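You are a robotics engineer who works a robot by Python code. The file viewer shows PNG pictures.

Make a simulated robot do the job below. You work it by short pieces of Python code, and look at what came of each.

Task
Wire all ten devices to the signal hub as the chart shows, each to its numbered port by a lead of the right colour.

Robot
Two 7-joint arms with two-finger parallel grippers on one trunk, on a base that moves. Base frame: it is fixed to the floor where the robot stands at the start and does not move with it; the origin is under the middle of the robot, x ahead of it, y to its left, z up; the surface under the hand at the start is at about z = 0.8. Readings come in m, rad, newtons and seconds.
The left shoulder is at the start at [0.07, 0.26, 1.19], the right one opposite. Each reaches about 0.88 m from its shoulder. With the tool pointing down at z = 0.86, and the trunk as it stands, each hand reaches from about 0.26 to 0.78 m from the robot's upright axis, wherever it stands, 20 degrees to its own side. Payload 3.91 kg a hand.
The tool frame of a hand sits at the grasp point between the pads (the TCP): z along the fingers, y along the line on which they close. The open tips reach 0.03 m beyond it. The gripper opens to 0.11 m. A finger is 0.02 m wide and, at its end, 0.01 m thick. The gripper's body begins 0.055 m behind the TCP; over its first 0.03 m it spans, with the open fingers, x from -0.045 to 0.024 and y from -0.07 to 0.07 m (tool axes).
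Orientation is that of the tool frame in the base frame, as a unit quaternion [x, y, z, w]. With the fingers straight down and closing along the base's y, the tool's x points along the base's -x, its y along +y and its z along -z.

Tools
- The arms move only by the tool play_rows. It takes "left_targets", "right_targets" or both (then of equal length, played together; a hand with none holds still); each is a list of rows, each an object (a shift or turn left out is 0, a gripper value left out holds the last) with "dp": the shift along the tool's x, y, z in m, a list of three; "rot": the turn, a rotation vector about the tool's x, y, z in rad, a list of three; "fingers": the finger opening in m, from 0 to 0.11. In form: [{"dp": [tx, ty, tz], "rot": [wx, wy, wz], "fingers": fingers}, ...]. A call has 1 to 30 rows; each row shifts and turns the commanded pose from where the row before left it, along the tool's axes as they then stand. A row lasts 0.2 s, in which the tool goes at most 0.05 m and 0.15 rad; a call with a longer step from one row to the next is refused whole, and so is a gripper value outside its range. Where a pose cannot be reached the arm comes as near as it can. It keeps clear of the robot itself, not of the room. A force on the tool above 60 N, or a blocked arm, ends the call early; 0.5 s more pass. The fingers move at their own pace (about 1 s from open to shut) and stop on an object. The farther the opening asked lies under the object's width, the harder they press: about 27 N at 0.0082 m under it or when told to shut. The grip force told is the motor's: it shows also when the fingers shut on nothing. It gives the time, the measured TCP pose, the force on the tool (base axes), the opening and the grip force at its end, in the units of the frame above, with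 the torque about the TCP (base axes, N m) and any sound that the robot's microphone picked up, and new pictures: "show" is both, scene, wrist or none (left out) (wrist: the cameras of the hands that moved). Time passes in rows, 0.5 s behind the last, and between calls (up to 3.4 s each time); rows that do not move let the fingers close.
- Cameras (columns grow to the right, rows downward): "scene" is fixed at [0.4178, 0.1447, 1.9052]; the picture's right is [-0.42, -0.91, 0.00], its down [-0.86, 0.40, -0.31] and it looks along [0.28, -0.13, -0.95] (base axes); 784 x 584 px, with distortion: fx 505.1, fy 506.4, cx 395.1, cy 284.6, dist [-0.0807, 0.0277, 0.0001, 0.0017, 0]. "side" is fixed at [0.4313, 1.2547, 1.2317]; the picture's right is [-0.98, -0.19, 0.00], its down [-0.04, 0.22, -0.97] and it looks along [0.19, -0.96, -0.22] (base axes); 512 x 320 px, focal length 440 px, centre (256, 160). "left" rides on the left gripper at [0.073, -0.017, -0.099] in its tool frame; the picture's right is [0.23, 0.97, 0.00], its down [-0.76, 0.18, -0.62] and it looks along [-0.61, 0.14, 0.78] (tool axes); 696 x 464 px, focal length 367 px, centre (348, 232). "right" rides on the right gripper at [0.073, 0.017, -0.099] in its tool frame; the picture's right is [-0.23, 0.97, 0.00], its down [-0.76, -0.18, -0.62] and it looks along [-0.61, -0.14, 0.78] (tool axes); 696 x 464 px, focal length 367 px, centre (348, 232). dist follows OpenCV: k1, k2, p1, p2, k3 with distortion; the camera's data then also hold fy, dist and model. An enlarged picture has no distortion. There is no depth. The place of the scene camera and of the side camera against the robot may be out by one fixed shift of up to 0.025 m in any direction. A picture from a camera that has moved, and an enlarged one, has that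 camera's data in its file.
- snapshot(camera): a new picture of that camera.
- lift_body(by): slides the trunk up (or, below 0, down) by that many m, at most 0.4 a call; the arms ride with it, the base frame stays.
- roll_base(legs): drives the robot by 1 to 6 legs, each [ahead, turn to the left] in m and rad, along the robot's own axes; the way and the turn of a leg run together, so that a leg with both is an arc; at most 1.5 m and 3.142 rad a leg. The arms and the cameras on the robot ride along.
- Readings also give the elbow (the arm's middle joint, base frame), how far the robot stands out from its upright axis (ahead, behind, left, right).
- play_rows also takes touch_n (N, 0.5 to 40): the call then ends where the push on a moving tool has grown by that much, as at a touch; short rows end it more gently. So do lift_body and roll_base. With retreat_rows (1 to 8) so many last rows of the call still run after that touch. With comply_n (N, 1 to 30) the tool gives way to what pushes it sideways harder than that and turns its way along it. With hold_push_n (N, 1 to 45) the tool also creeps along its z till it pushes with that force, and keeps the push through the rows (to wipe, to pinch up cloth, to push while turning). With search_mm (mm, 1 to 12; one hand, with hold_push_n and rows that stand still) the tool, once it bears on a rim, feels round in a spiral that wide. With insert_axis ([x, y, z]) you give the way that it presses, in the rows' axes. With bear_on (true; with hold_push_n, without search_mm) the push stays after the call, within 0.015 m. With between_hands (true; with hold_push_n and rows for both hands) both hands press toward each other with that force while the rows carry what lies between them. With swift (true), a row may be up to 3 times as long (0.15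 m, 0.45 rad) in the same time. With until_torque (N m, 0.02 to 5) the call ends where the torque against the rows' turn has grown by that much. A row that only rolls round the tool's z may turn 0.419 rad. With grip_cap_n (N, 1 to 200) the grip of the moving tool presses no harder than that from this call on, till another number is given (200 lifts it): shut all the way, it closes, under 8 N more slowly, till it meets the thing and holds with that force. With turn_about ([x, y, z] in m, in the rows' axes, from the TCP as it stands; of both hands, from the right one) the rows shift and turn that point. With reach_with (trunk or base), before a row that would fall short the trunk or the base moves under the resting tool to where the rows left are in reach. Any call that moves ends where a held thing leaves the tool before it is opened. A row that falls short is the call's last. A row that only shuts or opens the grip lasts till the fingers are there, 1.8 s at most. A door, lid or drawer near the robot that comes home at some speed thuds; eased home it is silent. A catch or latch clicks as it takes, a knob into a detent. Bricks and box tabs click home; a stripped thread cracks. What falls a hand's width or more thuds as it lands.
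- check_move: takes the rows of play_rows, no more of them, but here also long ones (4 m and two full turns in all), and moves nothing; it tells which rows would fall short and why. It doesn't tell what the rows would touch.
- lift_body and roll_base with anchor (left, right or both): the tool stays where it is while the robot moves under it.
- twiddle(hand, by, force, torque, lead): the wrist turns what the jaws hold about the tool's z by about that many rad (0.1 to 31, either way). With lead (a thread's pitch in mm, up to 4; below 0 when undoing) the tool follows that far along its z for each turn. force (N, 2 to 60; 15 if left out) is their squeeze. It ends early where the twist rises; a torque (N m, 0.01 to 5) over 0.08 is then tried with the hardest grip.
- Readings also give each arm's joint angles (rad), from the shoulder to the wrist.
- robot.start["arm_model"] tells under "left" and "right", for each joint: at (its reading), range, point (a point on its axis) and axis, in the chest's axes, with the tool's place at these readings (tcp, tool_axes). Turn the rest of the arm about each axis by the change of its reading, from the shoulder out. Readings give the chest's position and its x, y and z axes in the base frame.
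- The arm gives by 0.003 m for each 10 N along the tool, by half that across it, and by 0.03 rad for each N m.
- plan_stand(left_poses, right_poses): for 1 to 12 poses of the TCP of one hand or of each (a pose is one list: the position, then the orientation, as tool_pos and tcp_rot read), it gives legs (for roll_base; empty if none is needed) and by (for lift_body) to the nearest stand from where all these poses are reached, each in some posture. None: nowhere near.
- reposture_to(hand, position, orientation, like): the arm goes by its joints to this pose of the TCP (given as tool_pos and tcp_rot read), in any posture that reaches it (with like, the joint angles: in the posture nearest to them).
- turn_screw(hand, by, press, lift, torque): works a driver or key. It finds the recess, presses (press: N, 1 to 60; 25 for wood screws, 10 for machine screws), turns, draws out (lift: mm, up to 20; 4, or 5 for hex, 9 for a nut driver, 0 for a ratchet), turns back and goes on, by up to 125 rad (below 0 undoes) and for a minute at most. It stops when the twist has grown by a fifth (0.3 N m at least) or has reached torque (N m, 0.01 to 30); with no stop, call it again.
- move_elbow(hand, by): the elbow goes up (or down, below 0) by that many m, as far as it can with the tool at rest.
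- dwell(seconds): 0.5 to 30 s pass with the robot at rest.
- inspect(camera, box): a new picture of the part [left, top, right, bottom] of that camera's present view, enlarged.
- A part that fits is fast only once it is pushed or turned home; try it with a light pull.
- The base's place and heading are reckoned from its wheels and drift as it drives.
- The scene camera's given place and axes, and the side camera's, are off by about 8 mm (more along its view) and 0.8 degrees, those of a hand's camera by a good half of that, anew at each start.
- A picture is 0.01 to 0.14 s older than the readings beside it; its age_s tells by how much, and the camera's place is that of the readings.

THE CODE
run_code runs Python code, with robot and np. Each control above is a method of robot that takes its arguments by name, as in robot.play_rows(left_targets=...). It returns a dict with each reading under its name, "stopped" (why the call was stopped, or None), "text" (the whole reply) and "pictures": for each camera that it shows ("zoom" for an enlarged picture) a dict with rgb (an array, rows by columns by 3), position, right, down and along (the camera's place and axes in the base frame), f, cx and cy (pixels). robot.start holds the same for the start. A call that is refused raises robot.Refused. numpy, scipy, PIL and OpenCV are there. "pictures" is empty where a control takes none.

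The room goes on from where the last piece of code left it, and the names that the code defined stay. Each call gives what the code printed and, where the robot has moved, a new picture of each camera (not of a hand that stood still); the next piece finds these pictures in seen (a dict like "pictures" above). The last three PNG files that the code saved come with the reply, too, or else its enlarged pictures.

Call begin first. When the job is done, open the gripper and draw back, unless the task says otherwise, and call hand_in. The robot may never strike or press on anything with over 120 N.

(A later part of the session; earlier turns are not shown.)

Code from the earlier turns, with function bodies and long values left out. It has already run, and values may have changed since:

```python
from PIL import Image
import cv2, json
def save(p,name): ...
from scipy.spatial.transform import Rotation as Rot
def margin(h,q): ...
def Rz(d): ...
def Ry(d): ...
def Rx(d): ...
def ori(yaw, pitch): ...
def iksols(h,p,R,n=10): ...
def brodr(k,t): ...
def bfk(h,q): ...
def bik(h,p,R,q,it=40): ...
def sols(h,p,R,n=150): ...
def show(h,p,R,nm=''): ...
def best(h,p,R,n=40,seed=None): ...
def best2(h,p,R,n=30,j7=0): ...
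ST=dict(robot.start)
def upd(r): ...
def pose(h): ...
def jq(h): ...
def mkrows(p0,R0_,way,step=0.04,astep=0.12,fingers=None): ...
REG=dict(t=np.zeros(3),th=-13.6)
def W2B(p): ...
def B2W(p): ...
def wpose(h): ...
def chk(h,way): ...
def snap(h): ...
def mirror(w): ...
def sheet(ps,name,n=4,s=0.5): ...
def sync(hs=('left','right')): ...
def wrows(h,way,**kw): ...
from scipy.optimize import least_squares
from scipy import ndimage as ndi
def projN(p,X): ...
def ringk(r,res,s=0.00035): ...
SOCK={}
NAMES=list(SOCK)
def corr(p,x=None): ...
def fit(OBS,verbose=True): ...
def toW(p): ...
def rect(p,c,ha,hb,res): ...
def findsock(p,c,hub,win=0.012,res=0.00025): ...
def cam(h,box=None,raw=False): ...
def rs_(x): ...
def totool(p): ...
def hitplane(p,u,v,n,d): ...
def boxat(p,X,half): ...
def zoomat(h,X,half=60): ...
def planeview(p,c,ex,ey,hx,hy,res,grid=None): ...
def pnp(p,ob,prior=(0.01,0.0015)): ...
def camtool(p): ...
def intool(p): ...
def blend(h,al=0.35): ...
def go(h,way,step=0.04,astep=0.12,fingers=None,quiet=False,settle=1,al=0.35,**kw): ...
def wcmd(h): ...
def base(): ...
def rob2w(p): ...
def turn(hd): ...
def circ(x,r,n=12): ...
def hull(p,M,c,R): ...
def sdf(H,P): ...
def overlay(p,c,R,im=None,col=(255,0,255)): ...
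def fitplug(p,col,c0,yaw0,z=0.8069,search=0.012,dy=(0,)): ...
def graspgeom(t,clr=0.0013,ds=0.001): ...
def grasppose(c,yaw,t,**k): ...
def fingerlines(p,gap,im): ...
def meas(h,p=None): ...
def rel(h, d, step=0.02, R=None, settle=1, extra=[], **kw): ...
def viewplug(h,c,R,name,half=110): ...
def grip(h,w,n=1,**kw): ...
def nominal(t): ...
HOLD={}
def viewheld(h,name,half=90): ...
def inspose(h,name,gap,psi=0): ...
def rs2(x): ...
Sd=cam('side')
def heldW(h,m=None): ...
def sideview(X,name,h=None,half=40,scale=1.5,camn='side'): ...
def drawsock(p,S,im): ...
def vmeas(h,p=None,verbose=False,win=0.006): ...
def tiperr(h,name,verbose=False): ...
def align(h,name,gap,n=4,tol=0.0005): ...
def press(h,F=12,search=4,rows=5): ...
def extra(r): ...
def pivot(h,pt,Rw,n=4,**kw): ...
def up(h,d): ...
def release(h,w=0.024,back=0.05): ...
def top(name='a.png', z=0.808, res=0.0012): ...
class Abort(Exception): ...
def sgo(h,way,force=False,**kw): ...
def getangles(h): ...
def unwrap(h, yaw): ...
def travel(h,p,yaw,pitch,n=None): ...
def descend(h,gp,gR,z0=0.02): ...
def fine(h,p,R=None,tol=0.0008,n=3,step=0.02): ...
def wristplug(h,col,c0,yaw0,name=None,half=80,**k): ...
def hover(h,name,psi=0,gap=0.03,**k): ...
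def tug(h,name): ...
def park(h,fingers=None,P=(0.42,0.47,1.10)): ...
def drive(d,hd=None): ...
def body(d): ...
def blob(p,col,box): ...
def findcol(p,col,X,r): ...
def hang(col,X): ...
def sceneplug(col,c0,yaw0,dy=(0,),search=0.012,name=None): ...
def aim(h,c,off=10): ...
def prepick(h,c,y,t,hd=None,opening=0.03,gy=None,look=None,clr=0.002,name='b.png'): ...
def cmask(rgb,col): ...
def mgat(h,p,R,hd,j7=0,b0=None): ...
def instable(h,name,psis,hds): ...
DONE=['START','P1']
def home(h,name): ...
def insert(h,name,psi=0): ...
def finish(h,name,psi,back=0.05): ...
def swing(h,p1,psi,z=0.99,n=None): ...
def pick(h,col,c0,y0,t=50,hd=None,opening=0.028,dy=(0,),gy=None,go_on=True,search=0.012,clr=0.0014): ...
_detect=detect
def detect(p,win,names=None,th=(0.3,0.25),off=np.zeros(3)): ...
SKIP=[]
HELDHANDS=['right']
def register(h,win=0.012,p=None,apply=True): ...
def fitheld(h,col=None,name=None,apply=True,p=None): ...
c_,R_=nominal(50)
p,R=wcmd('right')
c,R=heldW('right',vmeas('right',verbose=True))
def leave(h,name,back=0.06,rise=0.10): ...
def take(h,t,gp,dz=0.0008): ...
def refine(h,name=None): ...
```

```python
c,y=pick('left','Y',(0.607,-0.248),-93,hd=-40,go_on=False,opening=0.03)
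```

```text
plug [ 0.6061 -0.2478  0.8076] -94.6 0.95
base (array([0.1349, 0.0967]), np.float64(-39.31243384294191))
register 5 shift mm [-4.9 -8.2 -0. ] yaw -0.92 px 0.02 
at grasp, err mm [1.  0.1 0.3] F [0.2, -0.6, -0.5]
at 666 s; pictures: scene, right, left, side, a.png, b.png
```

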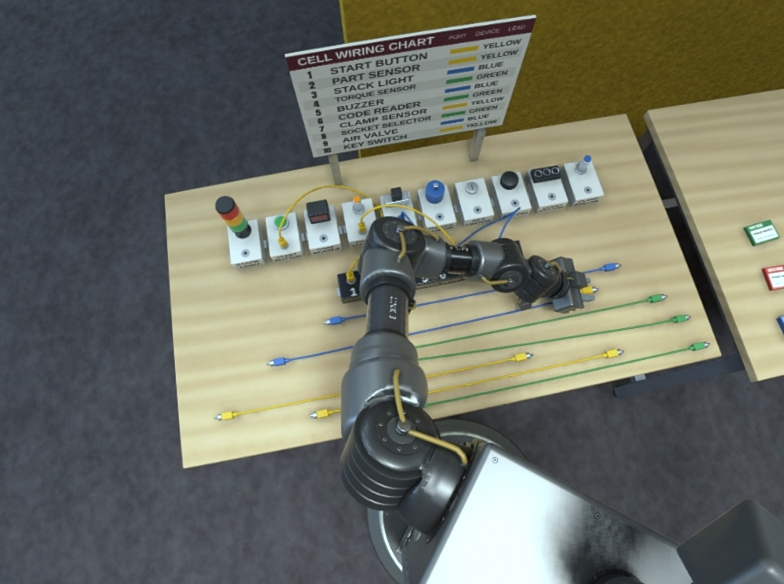

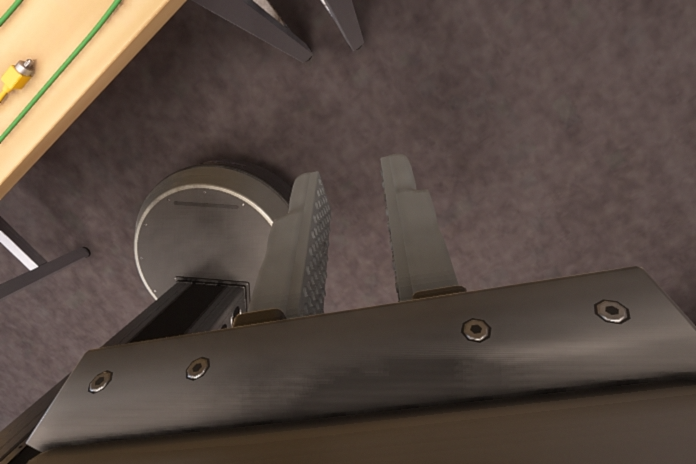

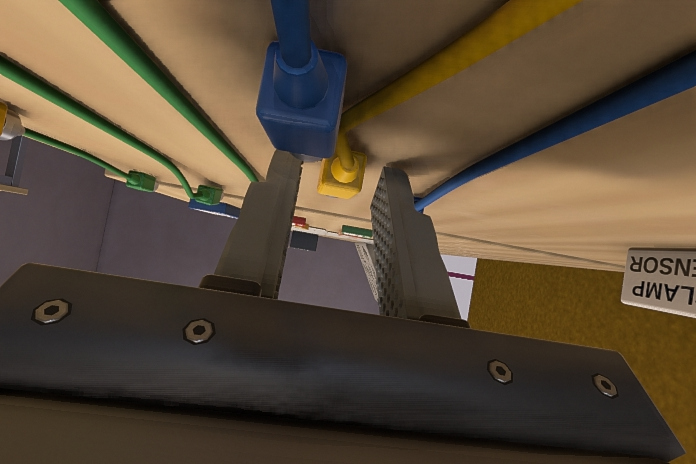

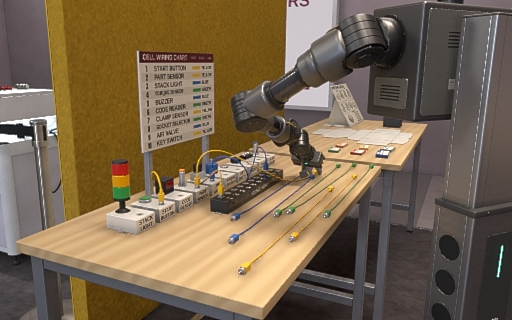

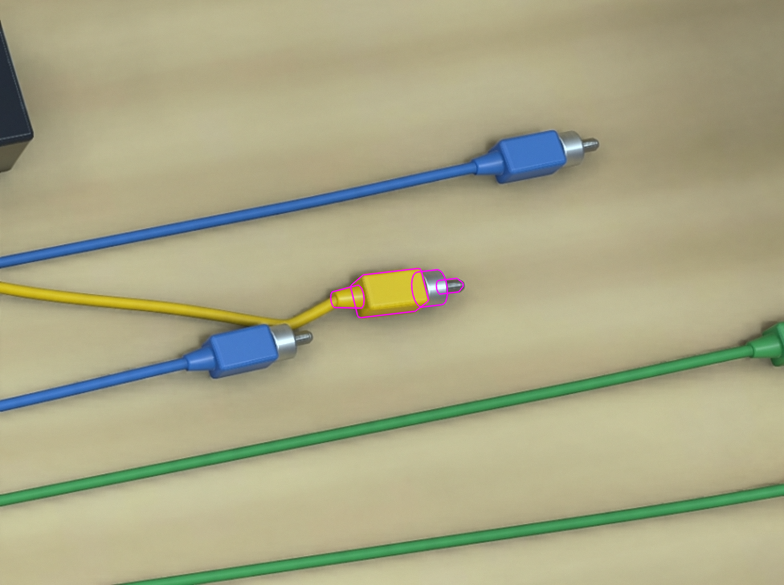

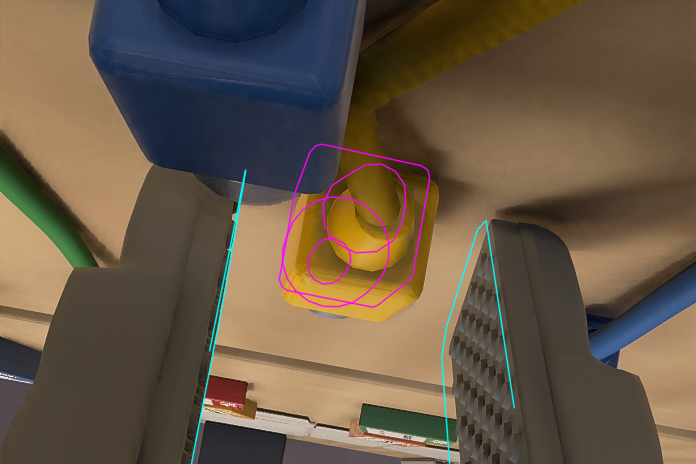

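```python
gp=None;take('left',50,gp)
swing('left',[0.64,-0.17],-35,z=1.0)
turn(5);print(wpose('left')[0])
sgo('left',[([0.62,0.45,1.03],ori(180,-40)),([0.65,0.62,1.0],ori(180,-40))],step=0.025);print(ST['left_force'])
refine('left','a.png');save(cam('side',[100,90,340,240]),'b.png')
```

```text
grip 0.0138 26.8 [0.5, 0.1, 0.4]
lifted 0.0138 [-0.6, 0.1, 0.3]
swung [ 0.6392 -0.1708  0.9989] [0.2, 0.1, -0.1]
base (array([0.1359, 0.0978]), np.float64(3.5396194919466364))
[0.6841 0.2504 0.9994]
[0.4, -0.2, 0.3]
held fit dy 0.21 dz -0.37 pitch -2.2 scores 0.90 0.66
at 683 s; pictures: scene, right, left, side, a.png, b.png
```

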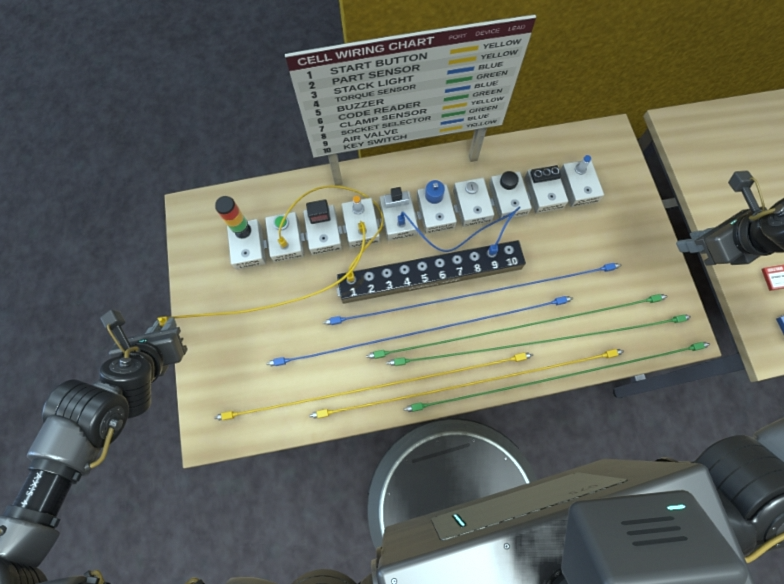

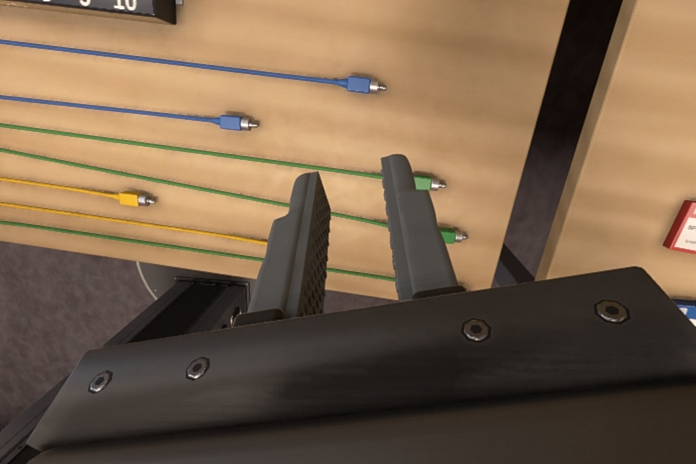

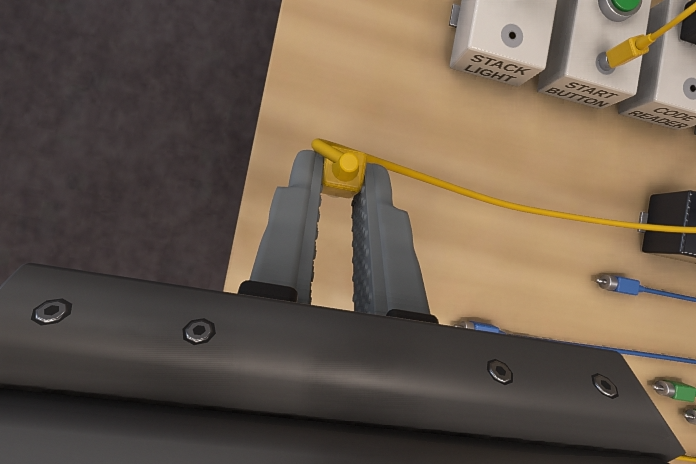

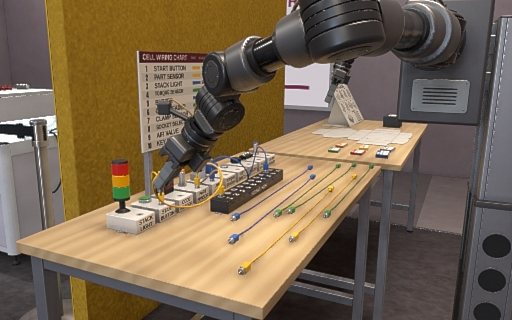

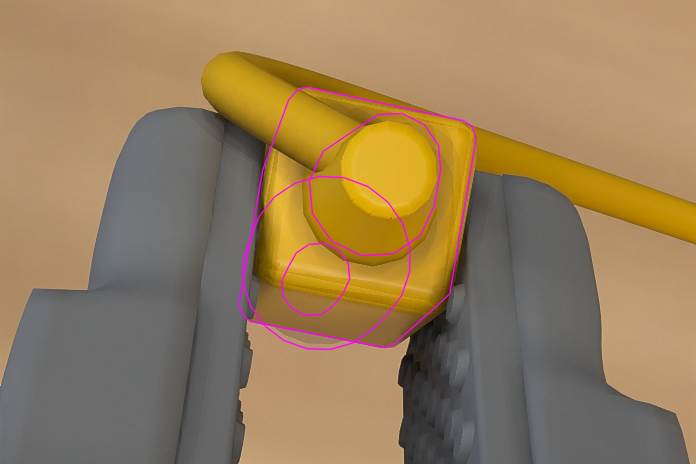

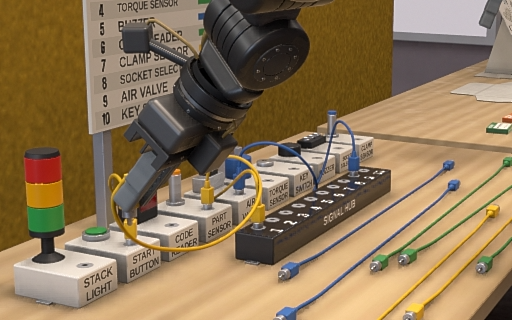

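```python
c,R=heldW('left');sideview(c+[0,0,0.0],'a.png',None,half=42,scale=1.6);sideview(c,'b.png',None,half=66,scale=1,camn='scene')
save(cam('left',[230,80,470,240]),'c.png');print(c)
```

```text
[0.6719 0.6219 0.9812]
at 683 s; pictures: a.png, b.png, c.png
```

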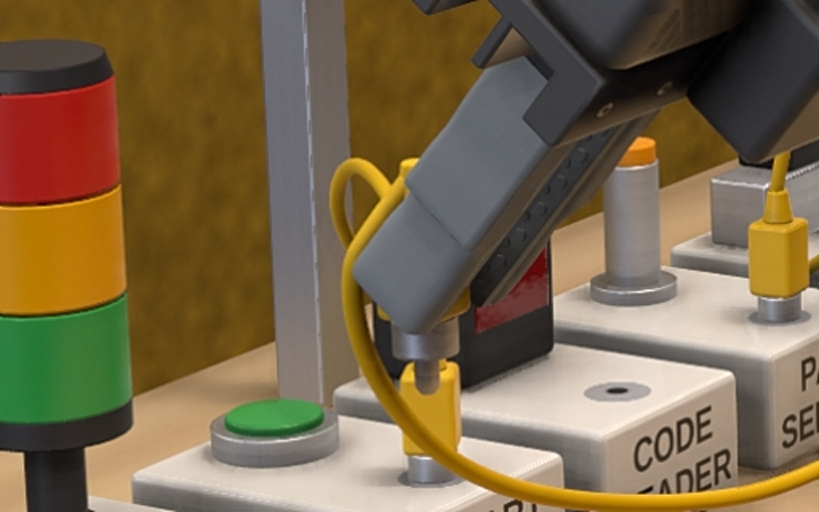

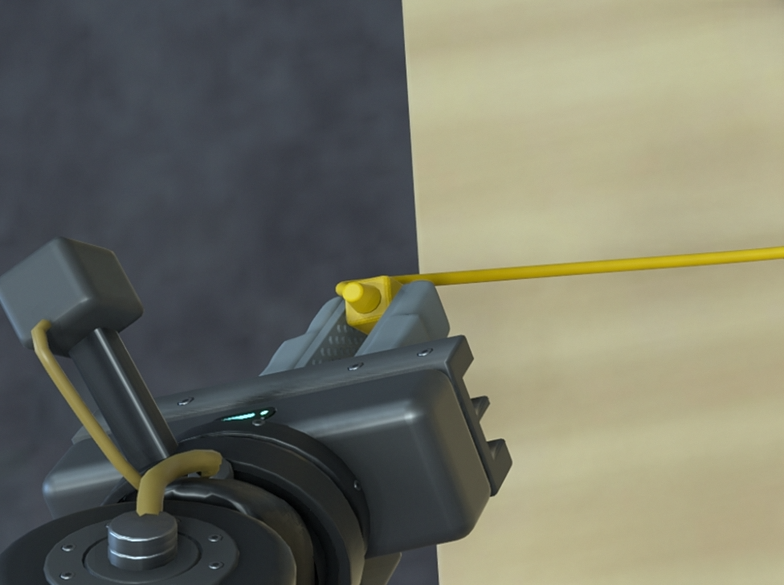

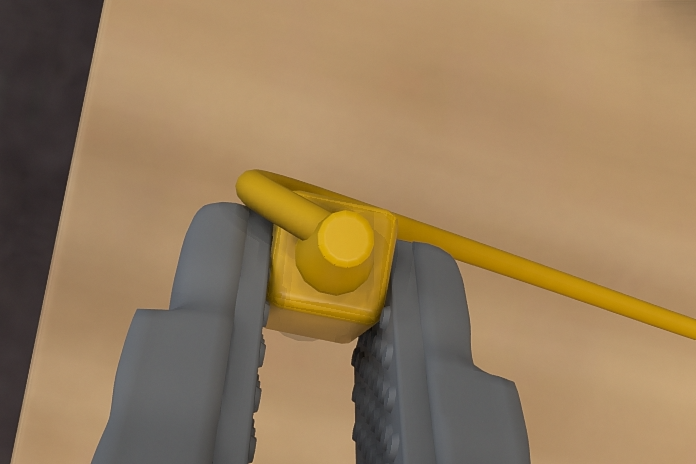

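```python
def plugpose(h,C,psi):
    c,R=HOLD[h];ax=R[:,0];phi=np.degrees(np.arctan2(-ax[0],ax[2]));Rt=ori(180+psi,-phi);return np.array(C)-Rt@c,Rt
C=np.array([0.66,0.56,0.99]);ims=[]
def two(h,C):
    a=cam(h,[230,80,470,240])['rgb'];b=cam('side',boxat(Sd,C,50))['rgb'];return np.vstack([cv2.resize(a,(420,280),interpolation=cv2.INTER_AREA),cv2.resize(b,(420,262),interpolation=cv2.INTER_AREA)])
for ps in([0,-25,-50],[-75,-100],[-50,0,25,50]):
    try:
        sgo('left',[plugpose('left',C,p_) for p_ in ps],step=0.02,astep=0.1);ims.append(two('left',C))
    except Abort as e: print('skip',ps)
Image.fromarray(np.hstack(ims)).save('a.png')
```

```text
at 695 s; pictures: scene, left, side, a.png
```

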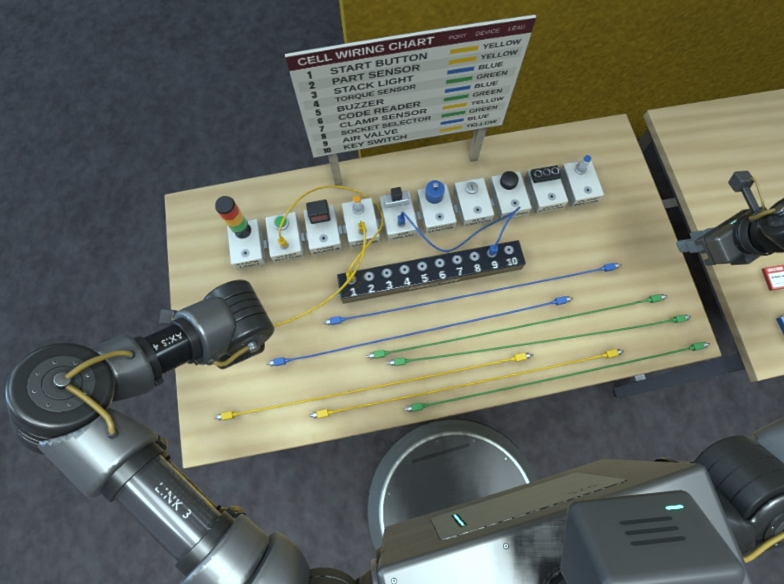

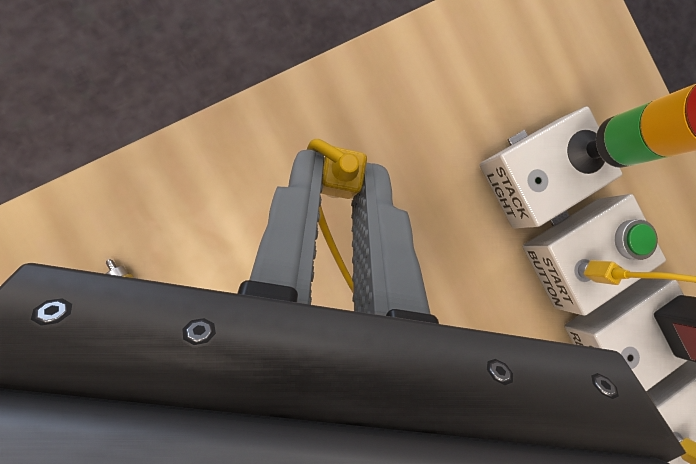

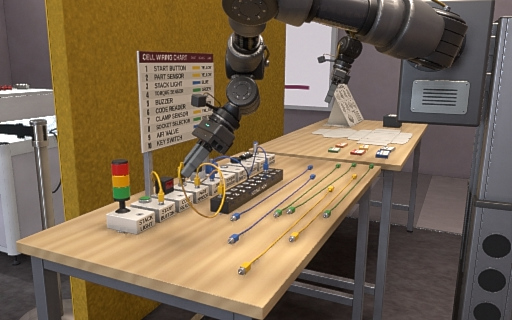

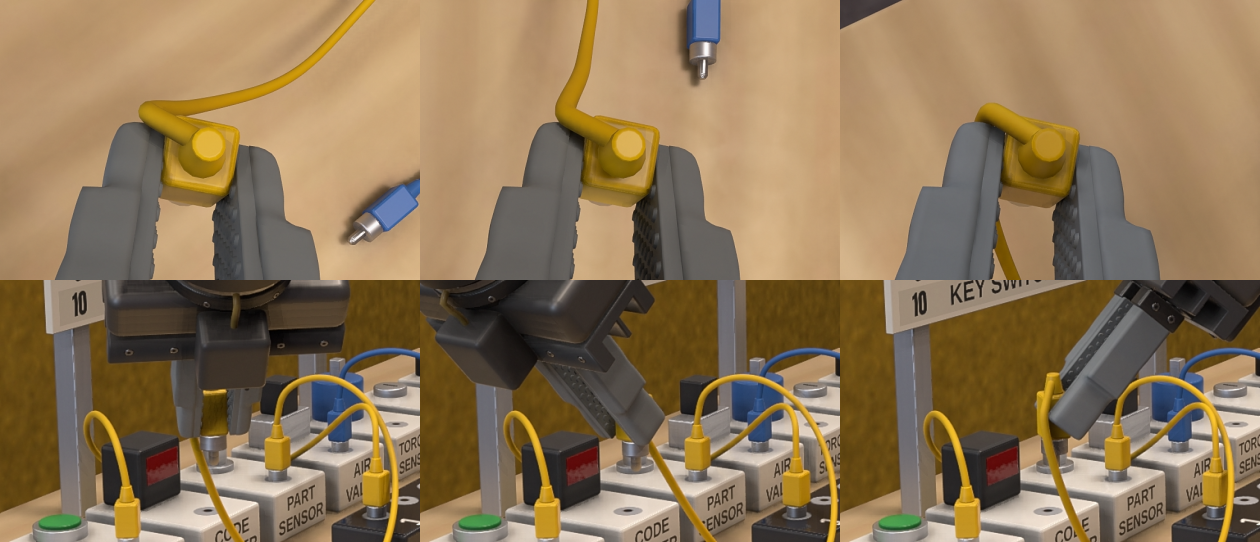

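```python
ims=[]
sgo('left',[plugpose('left',C,p_) for p_ in(10,-30,-70,-100)],step=0.02,astep=0.1)
for Cc,ps in(([0.62,0.40,1.02],-110),([0.60,0.22,1.03],-120),([0.62,0.05,1.03],-120)):
    try:
        sgo('left',[plugpose('left',Cc,ps)],step=0.02,astep=0.1);ims.append(two('left',np.array(Cc)))
    except Abort as e: print('skip',ps)
Image.fromarray(np.hstack(ims)).save('a.png')
```

```text
at 710 s; pictures: scene, left, side, a.png
```

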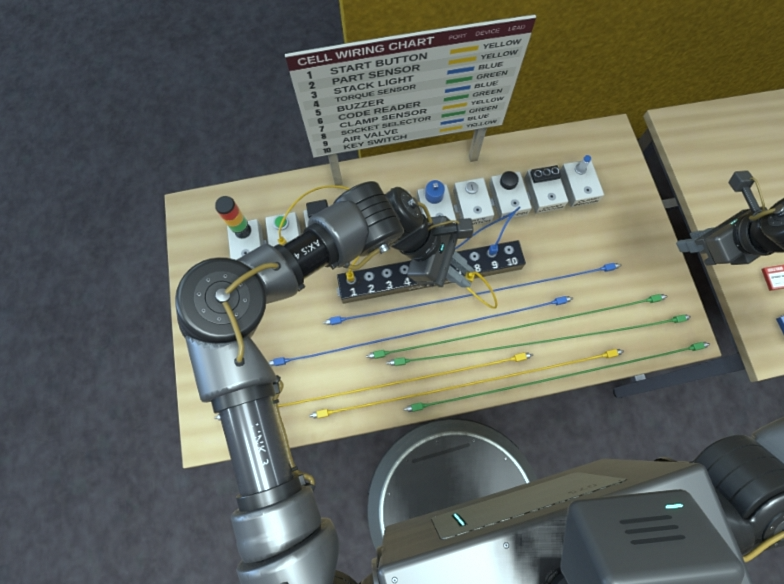

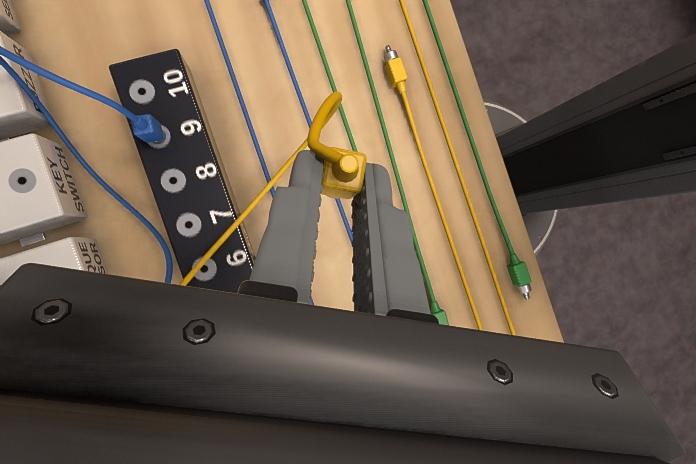

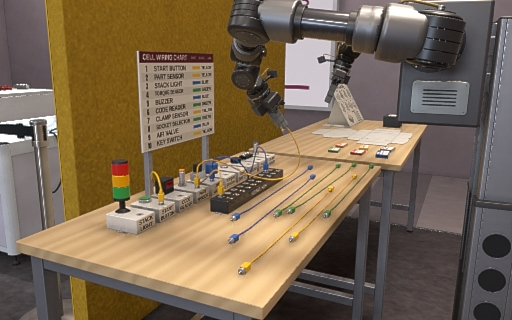

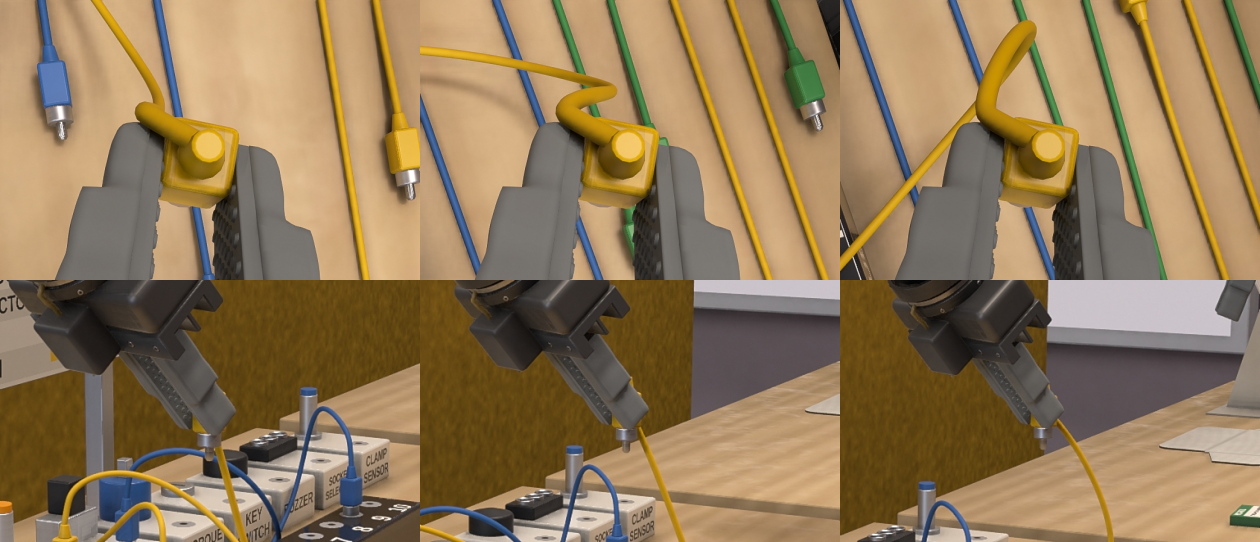

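```python
def flatpose(h,C,yaw,el=0):
    c,R=HOLD[h];ax=R[:,0];phi=np.degrees(np.arctan2(-ax[0],ax[2]));Rt=ori(yaw,90-phi+el);return np.array(C)-Rt@c,Rt
ims=[]
sgo('left',[plugpose('left',[0.63,0.06,1.05],p_) for p_ in(-80,-40,0)],step=0.02,astep=0.1)
turn(-18);p=wpose('left')[0];print(p)
sgo('left',travel('left',[0.70,-0.12,1.10],-100,45),step=0.02,astep=0.1);ims.append(two('left',heldW('left')[0]))
B0=SOCK['PART']+[0,0,0.042]
for d in(0.50,0.545):
    u=np.array([np.cos(np.radians(-105))*np.cos(np.radians(32)),np.sin(np.radians(-105))*np.cos(np.radians(32)),np.sin(np.radians(32))])
    sgo('left',[flatpose('left',B0+u*(d+0.022),-100,25)],step=0.012,astep=0.06,touch_n=3);print(d,ST['left_force']);ims.append(two('left',heldW('left')[0]))
Image.fromarray(np.hstack(ims)).save('a.png')
```

```text
base (array([0.1351, 0.0964]), np.float64(-17.54522736886766))
[ 0.5632 -0.1086  1.0688]
0.5 [-0.1, -0.7, 0.3]
0.545 [0.5, 0.6, -0.6]
at 730 s; pictures: scene, right, left, side, a.png
```

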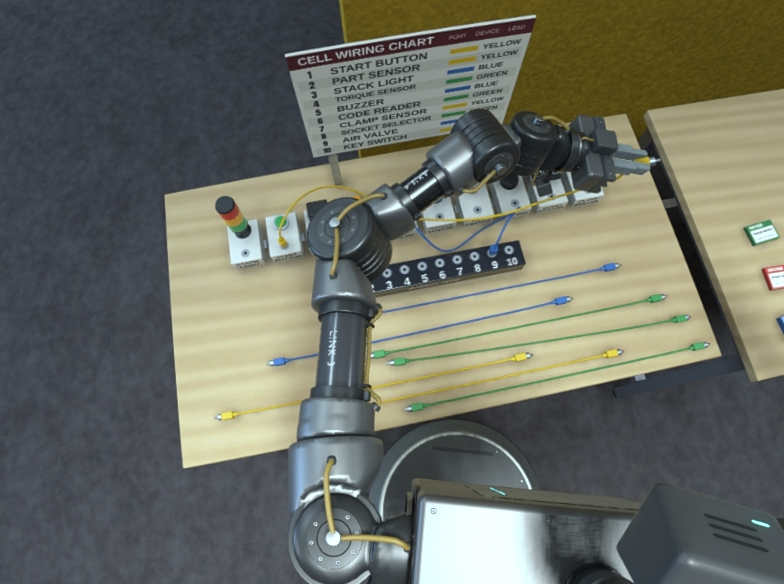

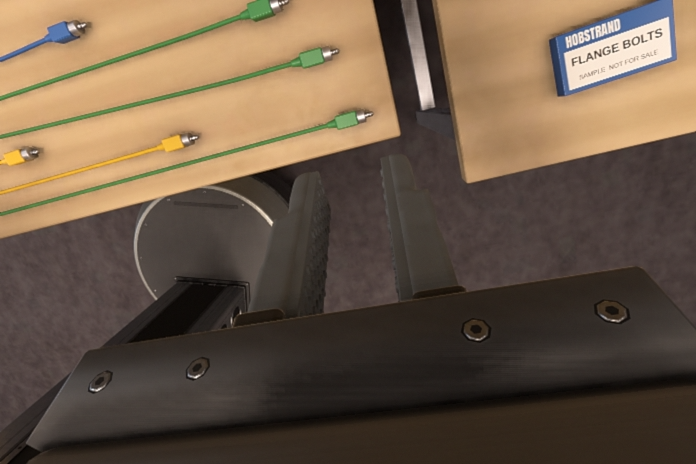

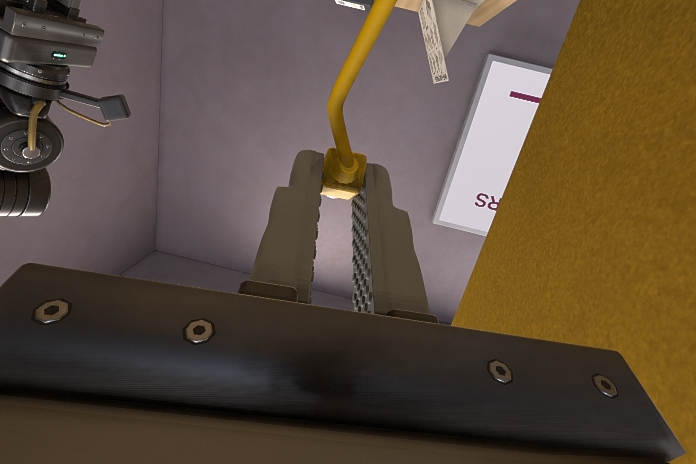

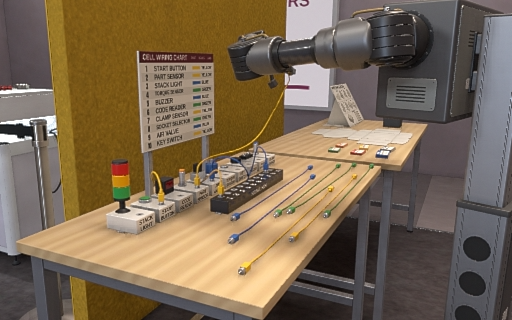

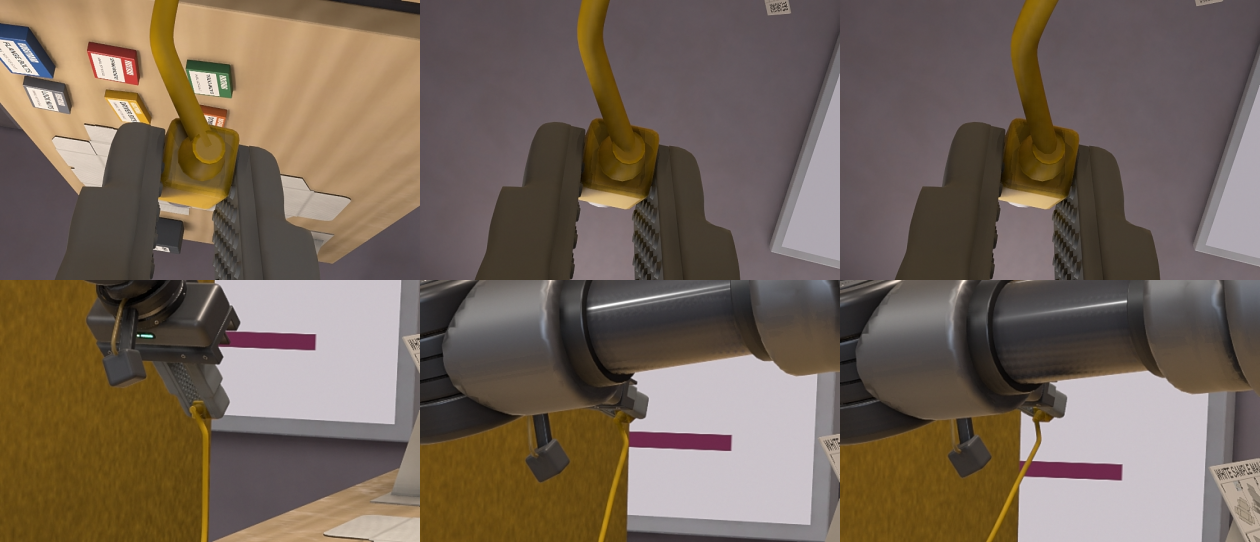

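```python
ims=[];Cc=B0+u*(0.555+0.022);fp,fR=flatpose('left',Cc,-100,25);axw=fR@HOLD['left'][1][:,0]
def rolled(d):
    Q=Rot.from_rotvec(axw*np.radians(d)).as_matrix();return Cc+Q@(fp-Cc),Q@fR
for seq in([0],[25,50,75],[50,25,0,-25,-50,-75],[-50,-25,0]):
    try:
        sgo('left',[rolled(d) for d in seq],step=0.02,astep=0.1);print(seq[-1],ST['left_force'])
        a=cam('left',[230,40,470,200])['rgb'];ims.append(cv2.resize(a,(348,232),interpolation=cv2.INTER_AREA))
    except Abort as e: print('skip',seq)
Image.fromarray(np.hstack(ims)).save('a.png')
```

```text
0 [-0.3, -0.3, -0.3]
75 [0.3, 0.2, -0.1]
CHECK left hand would fall short: row 10, 11, 12 (row 10: the arm is stretched; short by 0.005 m and 0.122 rad; no clear posture reaches the last pose from here; it does with the base 0.2 m ahead and 0.0 to the left; with reach_with the robot looks for a place from which the rows are in reach)
skip [50, 25, 0, -25, -50, -75]
CHECK left hand would fall short: row 6 (row 6: the arm is stretched; short by 0.003 m and 0.14 rad; another posture of the arm reaches the last pose; with reach_with the robot looks for a place from which the rows are in reach)
skip [-50, -25, 0]
at 735 s; pictures: scene, left, side, a.png
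```

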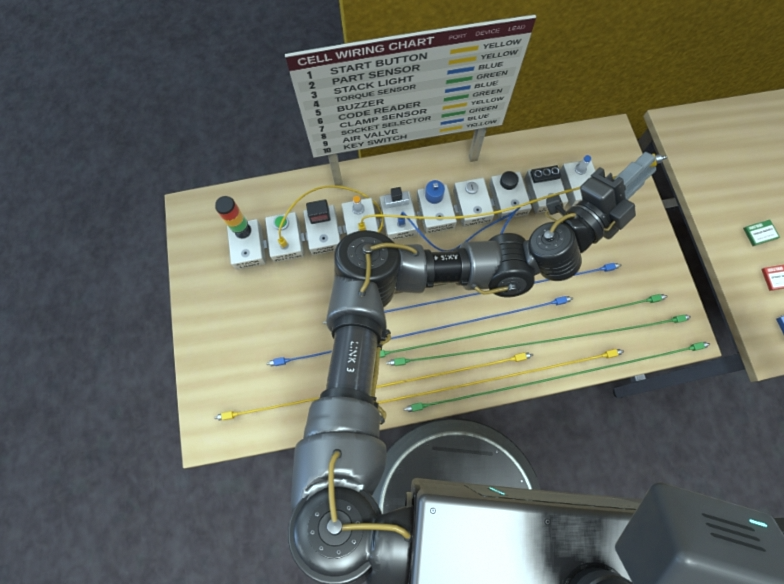

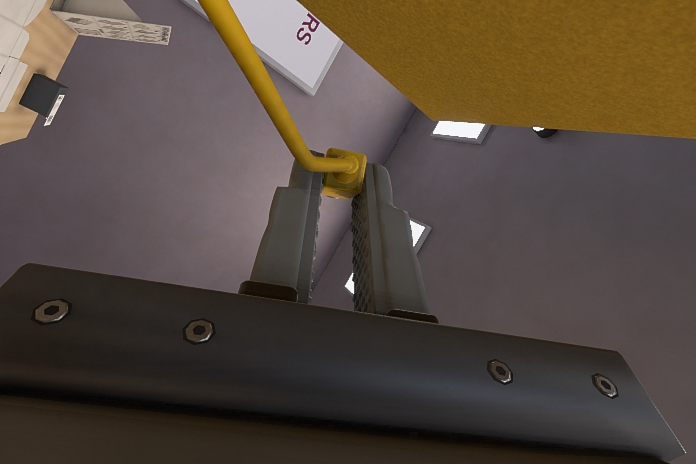

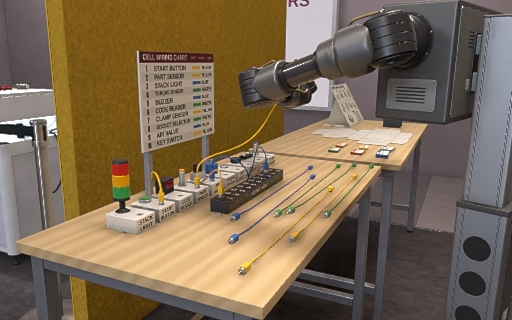

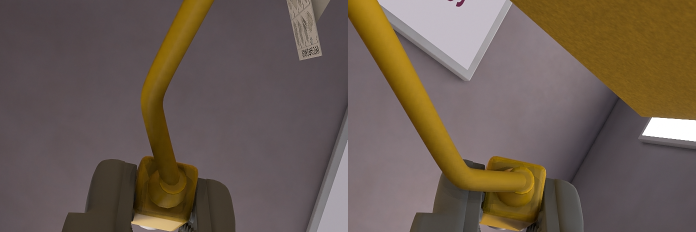

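```python
sgo('left',[rolled(d) for d in(50,25,0)],step=0.02,astep=0.1);ims=[]
def shot(): ims.append(cv2.resize(cam('left',[230,40,470,200])['rgb'],(348,232),interpolation=cv2.INTER_AREA))
d=0.555
for s in[0.012,0.008,0.005,0.003,0.003,0.002,0.002,0.002,0.002,0.002,0.002,0.002]:
    r=rel('left',u*s,step=0.003,settle=5);d+=s;F=np.array(ST['left_mean force']);print(round(d,3),F,extra(r))
    if -F@u>1.0:break
shot();r=rel('left',-u*0.03,step=0.005,settle=3);shot();rel('left',-u*0.04,step=0.01,settle=3);shot()
Image.fromarray(np.hstack(ims)).save('a.png')
```

```text
0.567 [ 0.    0.11 -0.33] 
0.575 [ 0.29 -0.09 -0.52] 
0.58 [-0.01  0.02 -0.49] 
0.583 [ 0.37 -0.25 -0.39] 
0.586 [ 0.25  0.   -0.51] 
0.588 [ 0.15  0.48 -0.43] 
0.59 [ 0.13  0.63 -0.73] 
0.592 [ 0.37  0.57 -0.51] 
0.594 [ 0.34  0.55 -0.64] 
0.596 [ 0.88  1.3  -0.95]
at 756 s; pictures: scene, left, side, a.png
```

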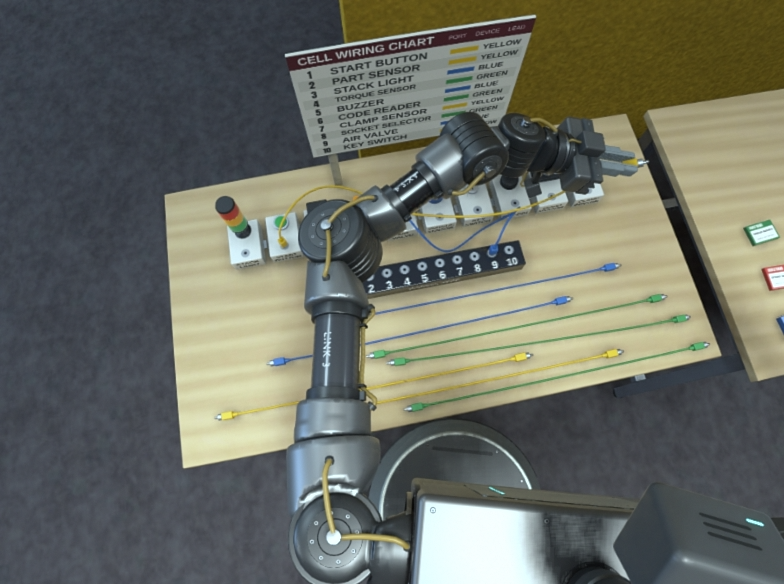

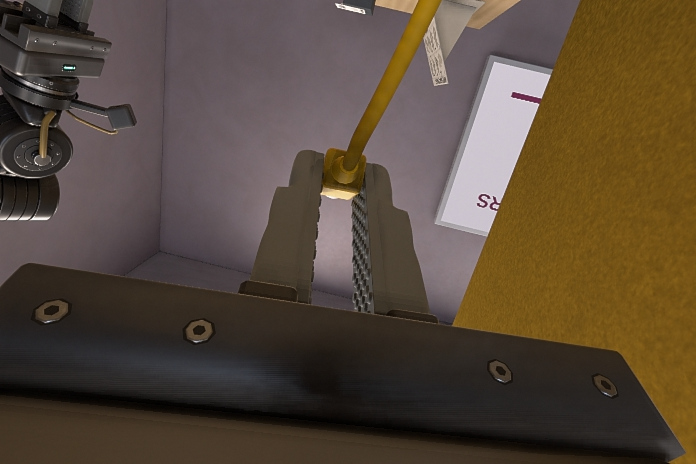

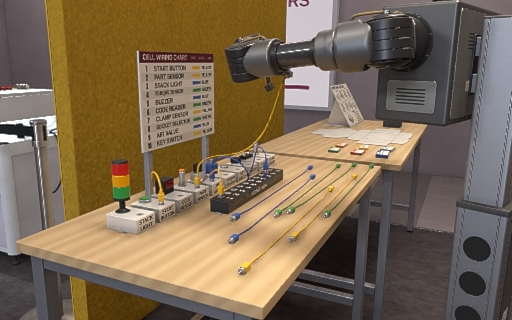

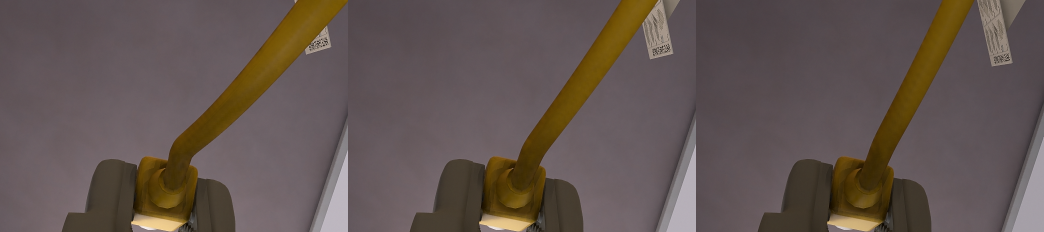

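```python
sgo('left',[flatpose('left',[0.72,-0.12,1.12],-100,0)],step=0.02,astep=0.08)
sgo('left',travel('left',[0.72,-0.05,1.12],165,-40),step=0.02,astep=0.08)
turn(3);print(wpose('left')[0])
sgo('left',[plugpose('left',[0.76,0.40,1.12],-10),plugpose('left',[0.77,0.60,1.05],-10)],step=0.02);print(ST['left_force'])
save(cam('side',[60,80,300,230]),'a.png')
sgo('left',[plugpose('left',[0.72,0.42,1.0],-10),plugpose('left',[0.70,0.25,0.98],-5)],step=0.015)
register('left',win=0.016);refine('left','b.png');save(cam('side',[100,120,300,245]),'c.png')
```

```text
base (array([0.134 , 0.0975]), np.float64(2.107225004119579))
[0.7366 0.1537 1.1196]
[-1.0, 0.2, 0.5]
register 8 shift mm [-1.6  5.   1.4] yaw 0.59 px 0.02 
held fit dy -0.10 dz 0.69 pitch -0.6 scores 0.53 0.76
at 779 s; pictures: scene, right, left, side, a.png, b.png, c.png
```

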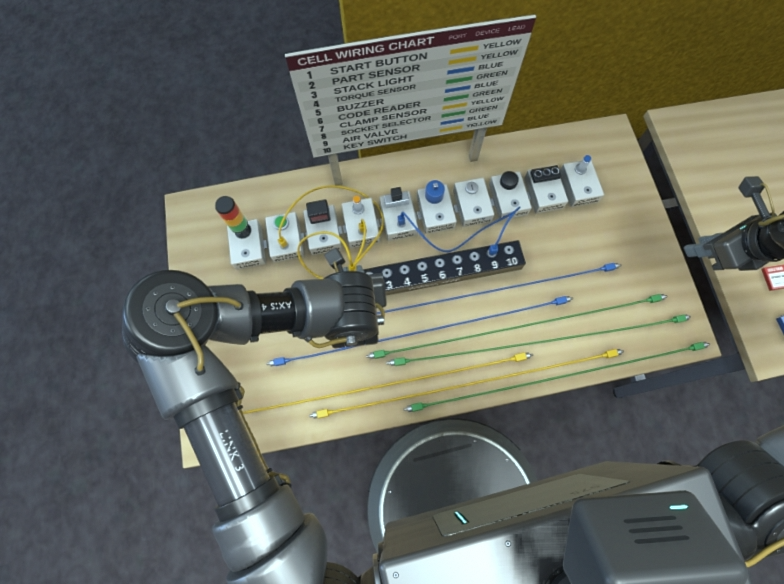

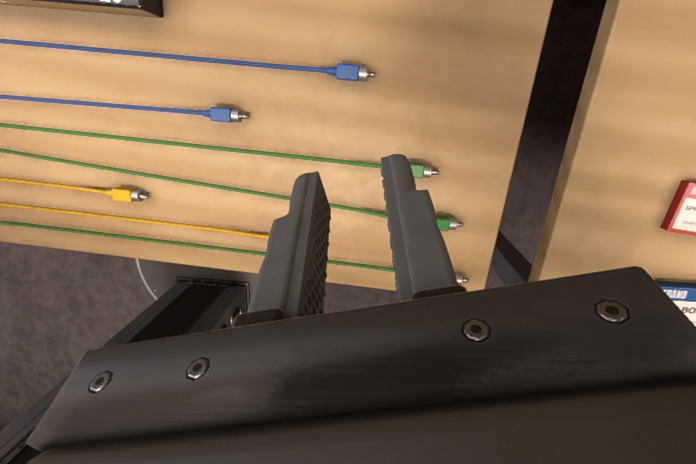

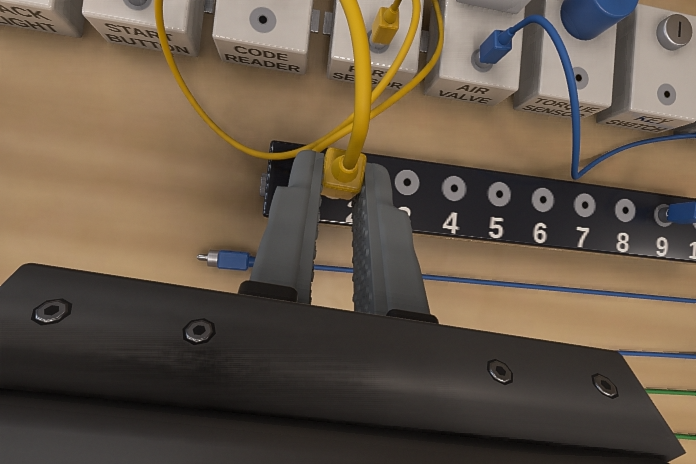

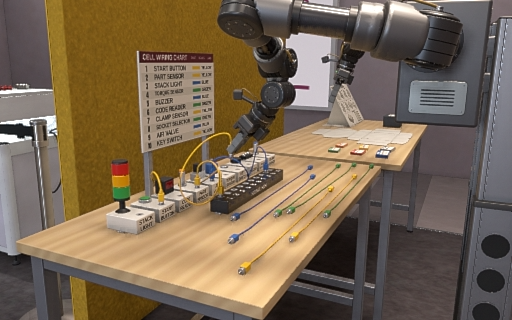

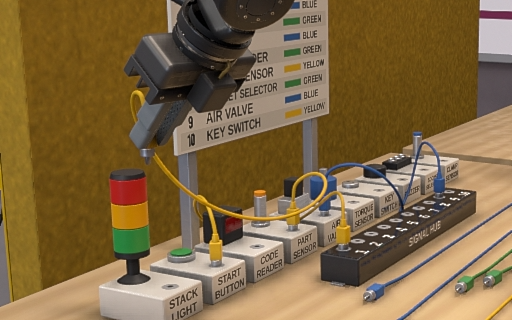

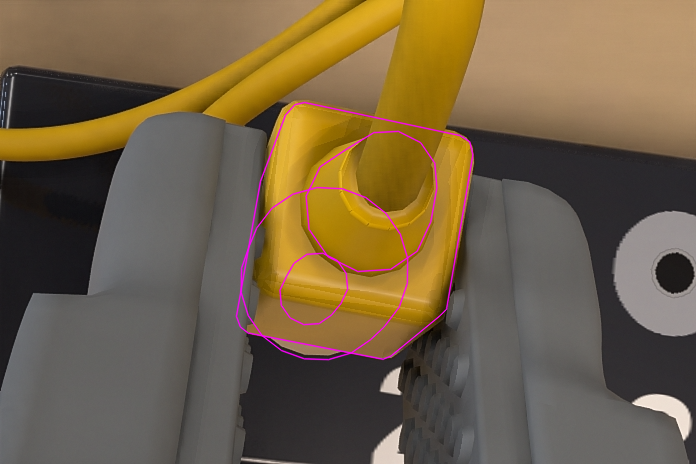

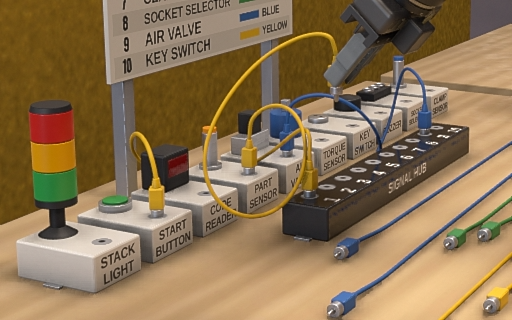

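```python
hover('left','P2',0,0.03);register('left',win=0.006)
c,R=heldW('left',vmeas('left'));sideview(c,'b.png','left',half=40,scale=1.3)
finish('left','P2',0);park('left');top()
```

```text
register 5 shift mm [-0.3  0.8  0.2] yaw 0.09 px 0.03 
vmeas ['P3', 'P4', 'P5', 'P6', 'P7', 'TORQUE'] [-0.5  0.   0.1] [ 0.    0.01 -0.01]
tip-sock mm [-0.06  0.17  3.58] axis [ 0.     0.001 -1.   ]
pre-push [-0.1  0.1 -3. ] [ 0.008 -0.    -1.   ] [0.0, 1.2, 6.7] 
push 16 [-0.1  0.1 -7.7] [ 0.016  0.002 -1.   ] [-0.7, 2.7, 16.0] heard: snap
tug [-0.18, 0.09, -5.0] tip [-0.2  0.1 -7.6] 
released 0.024 [0.1, 0.5, 0.7] 
clear [-0.6, -0.8, -0.4]
at 801 s; pictures: scene, left, side, b.png, a.png
```

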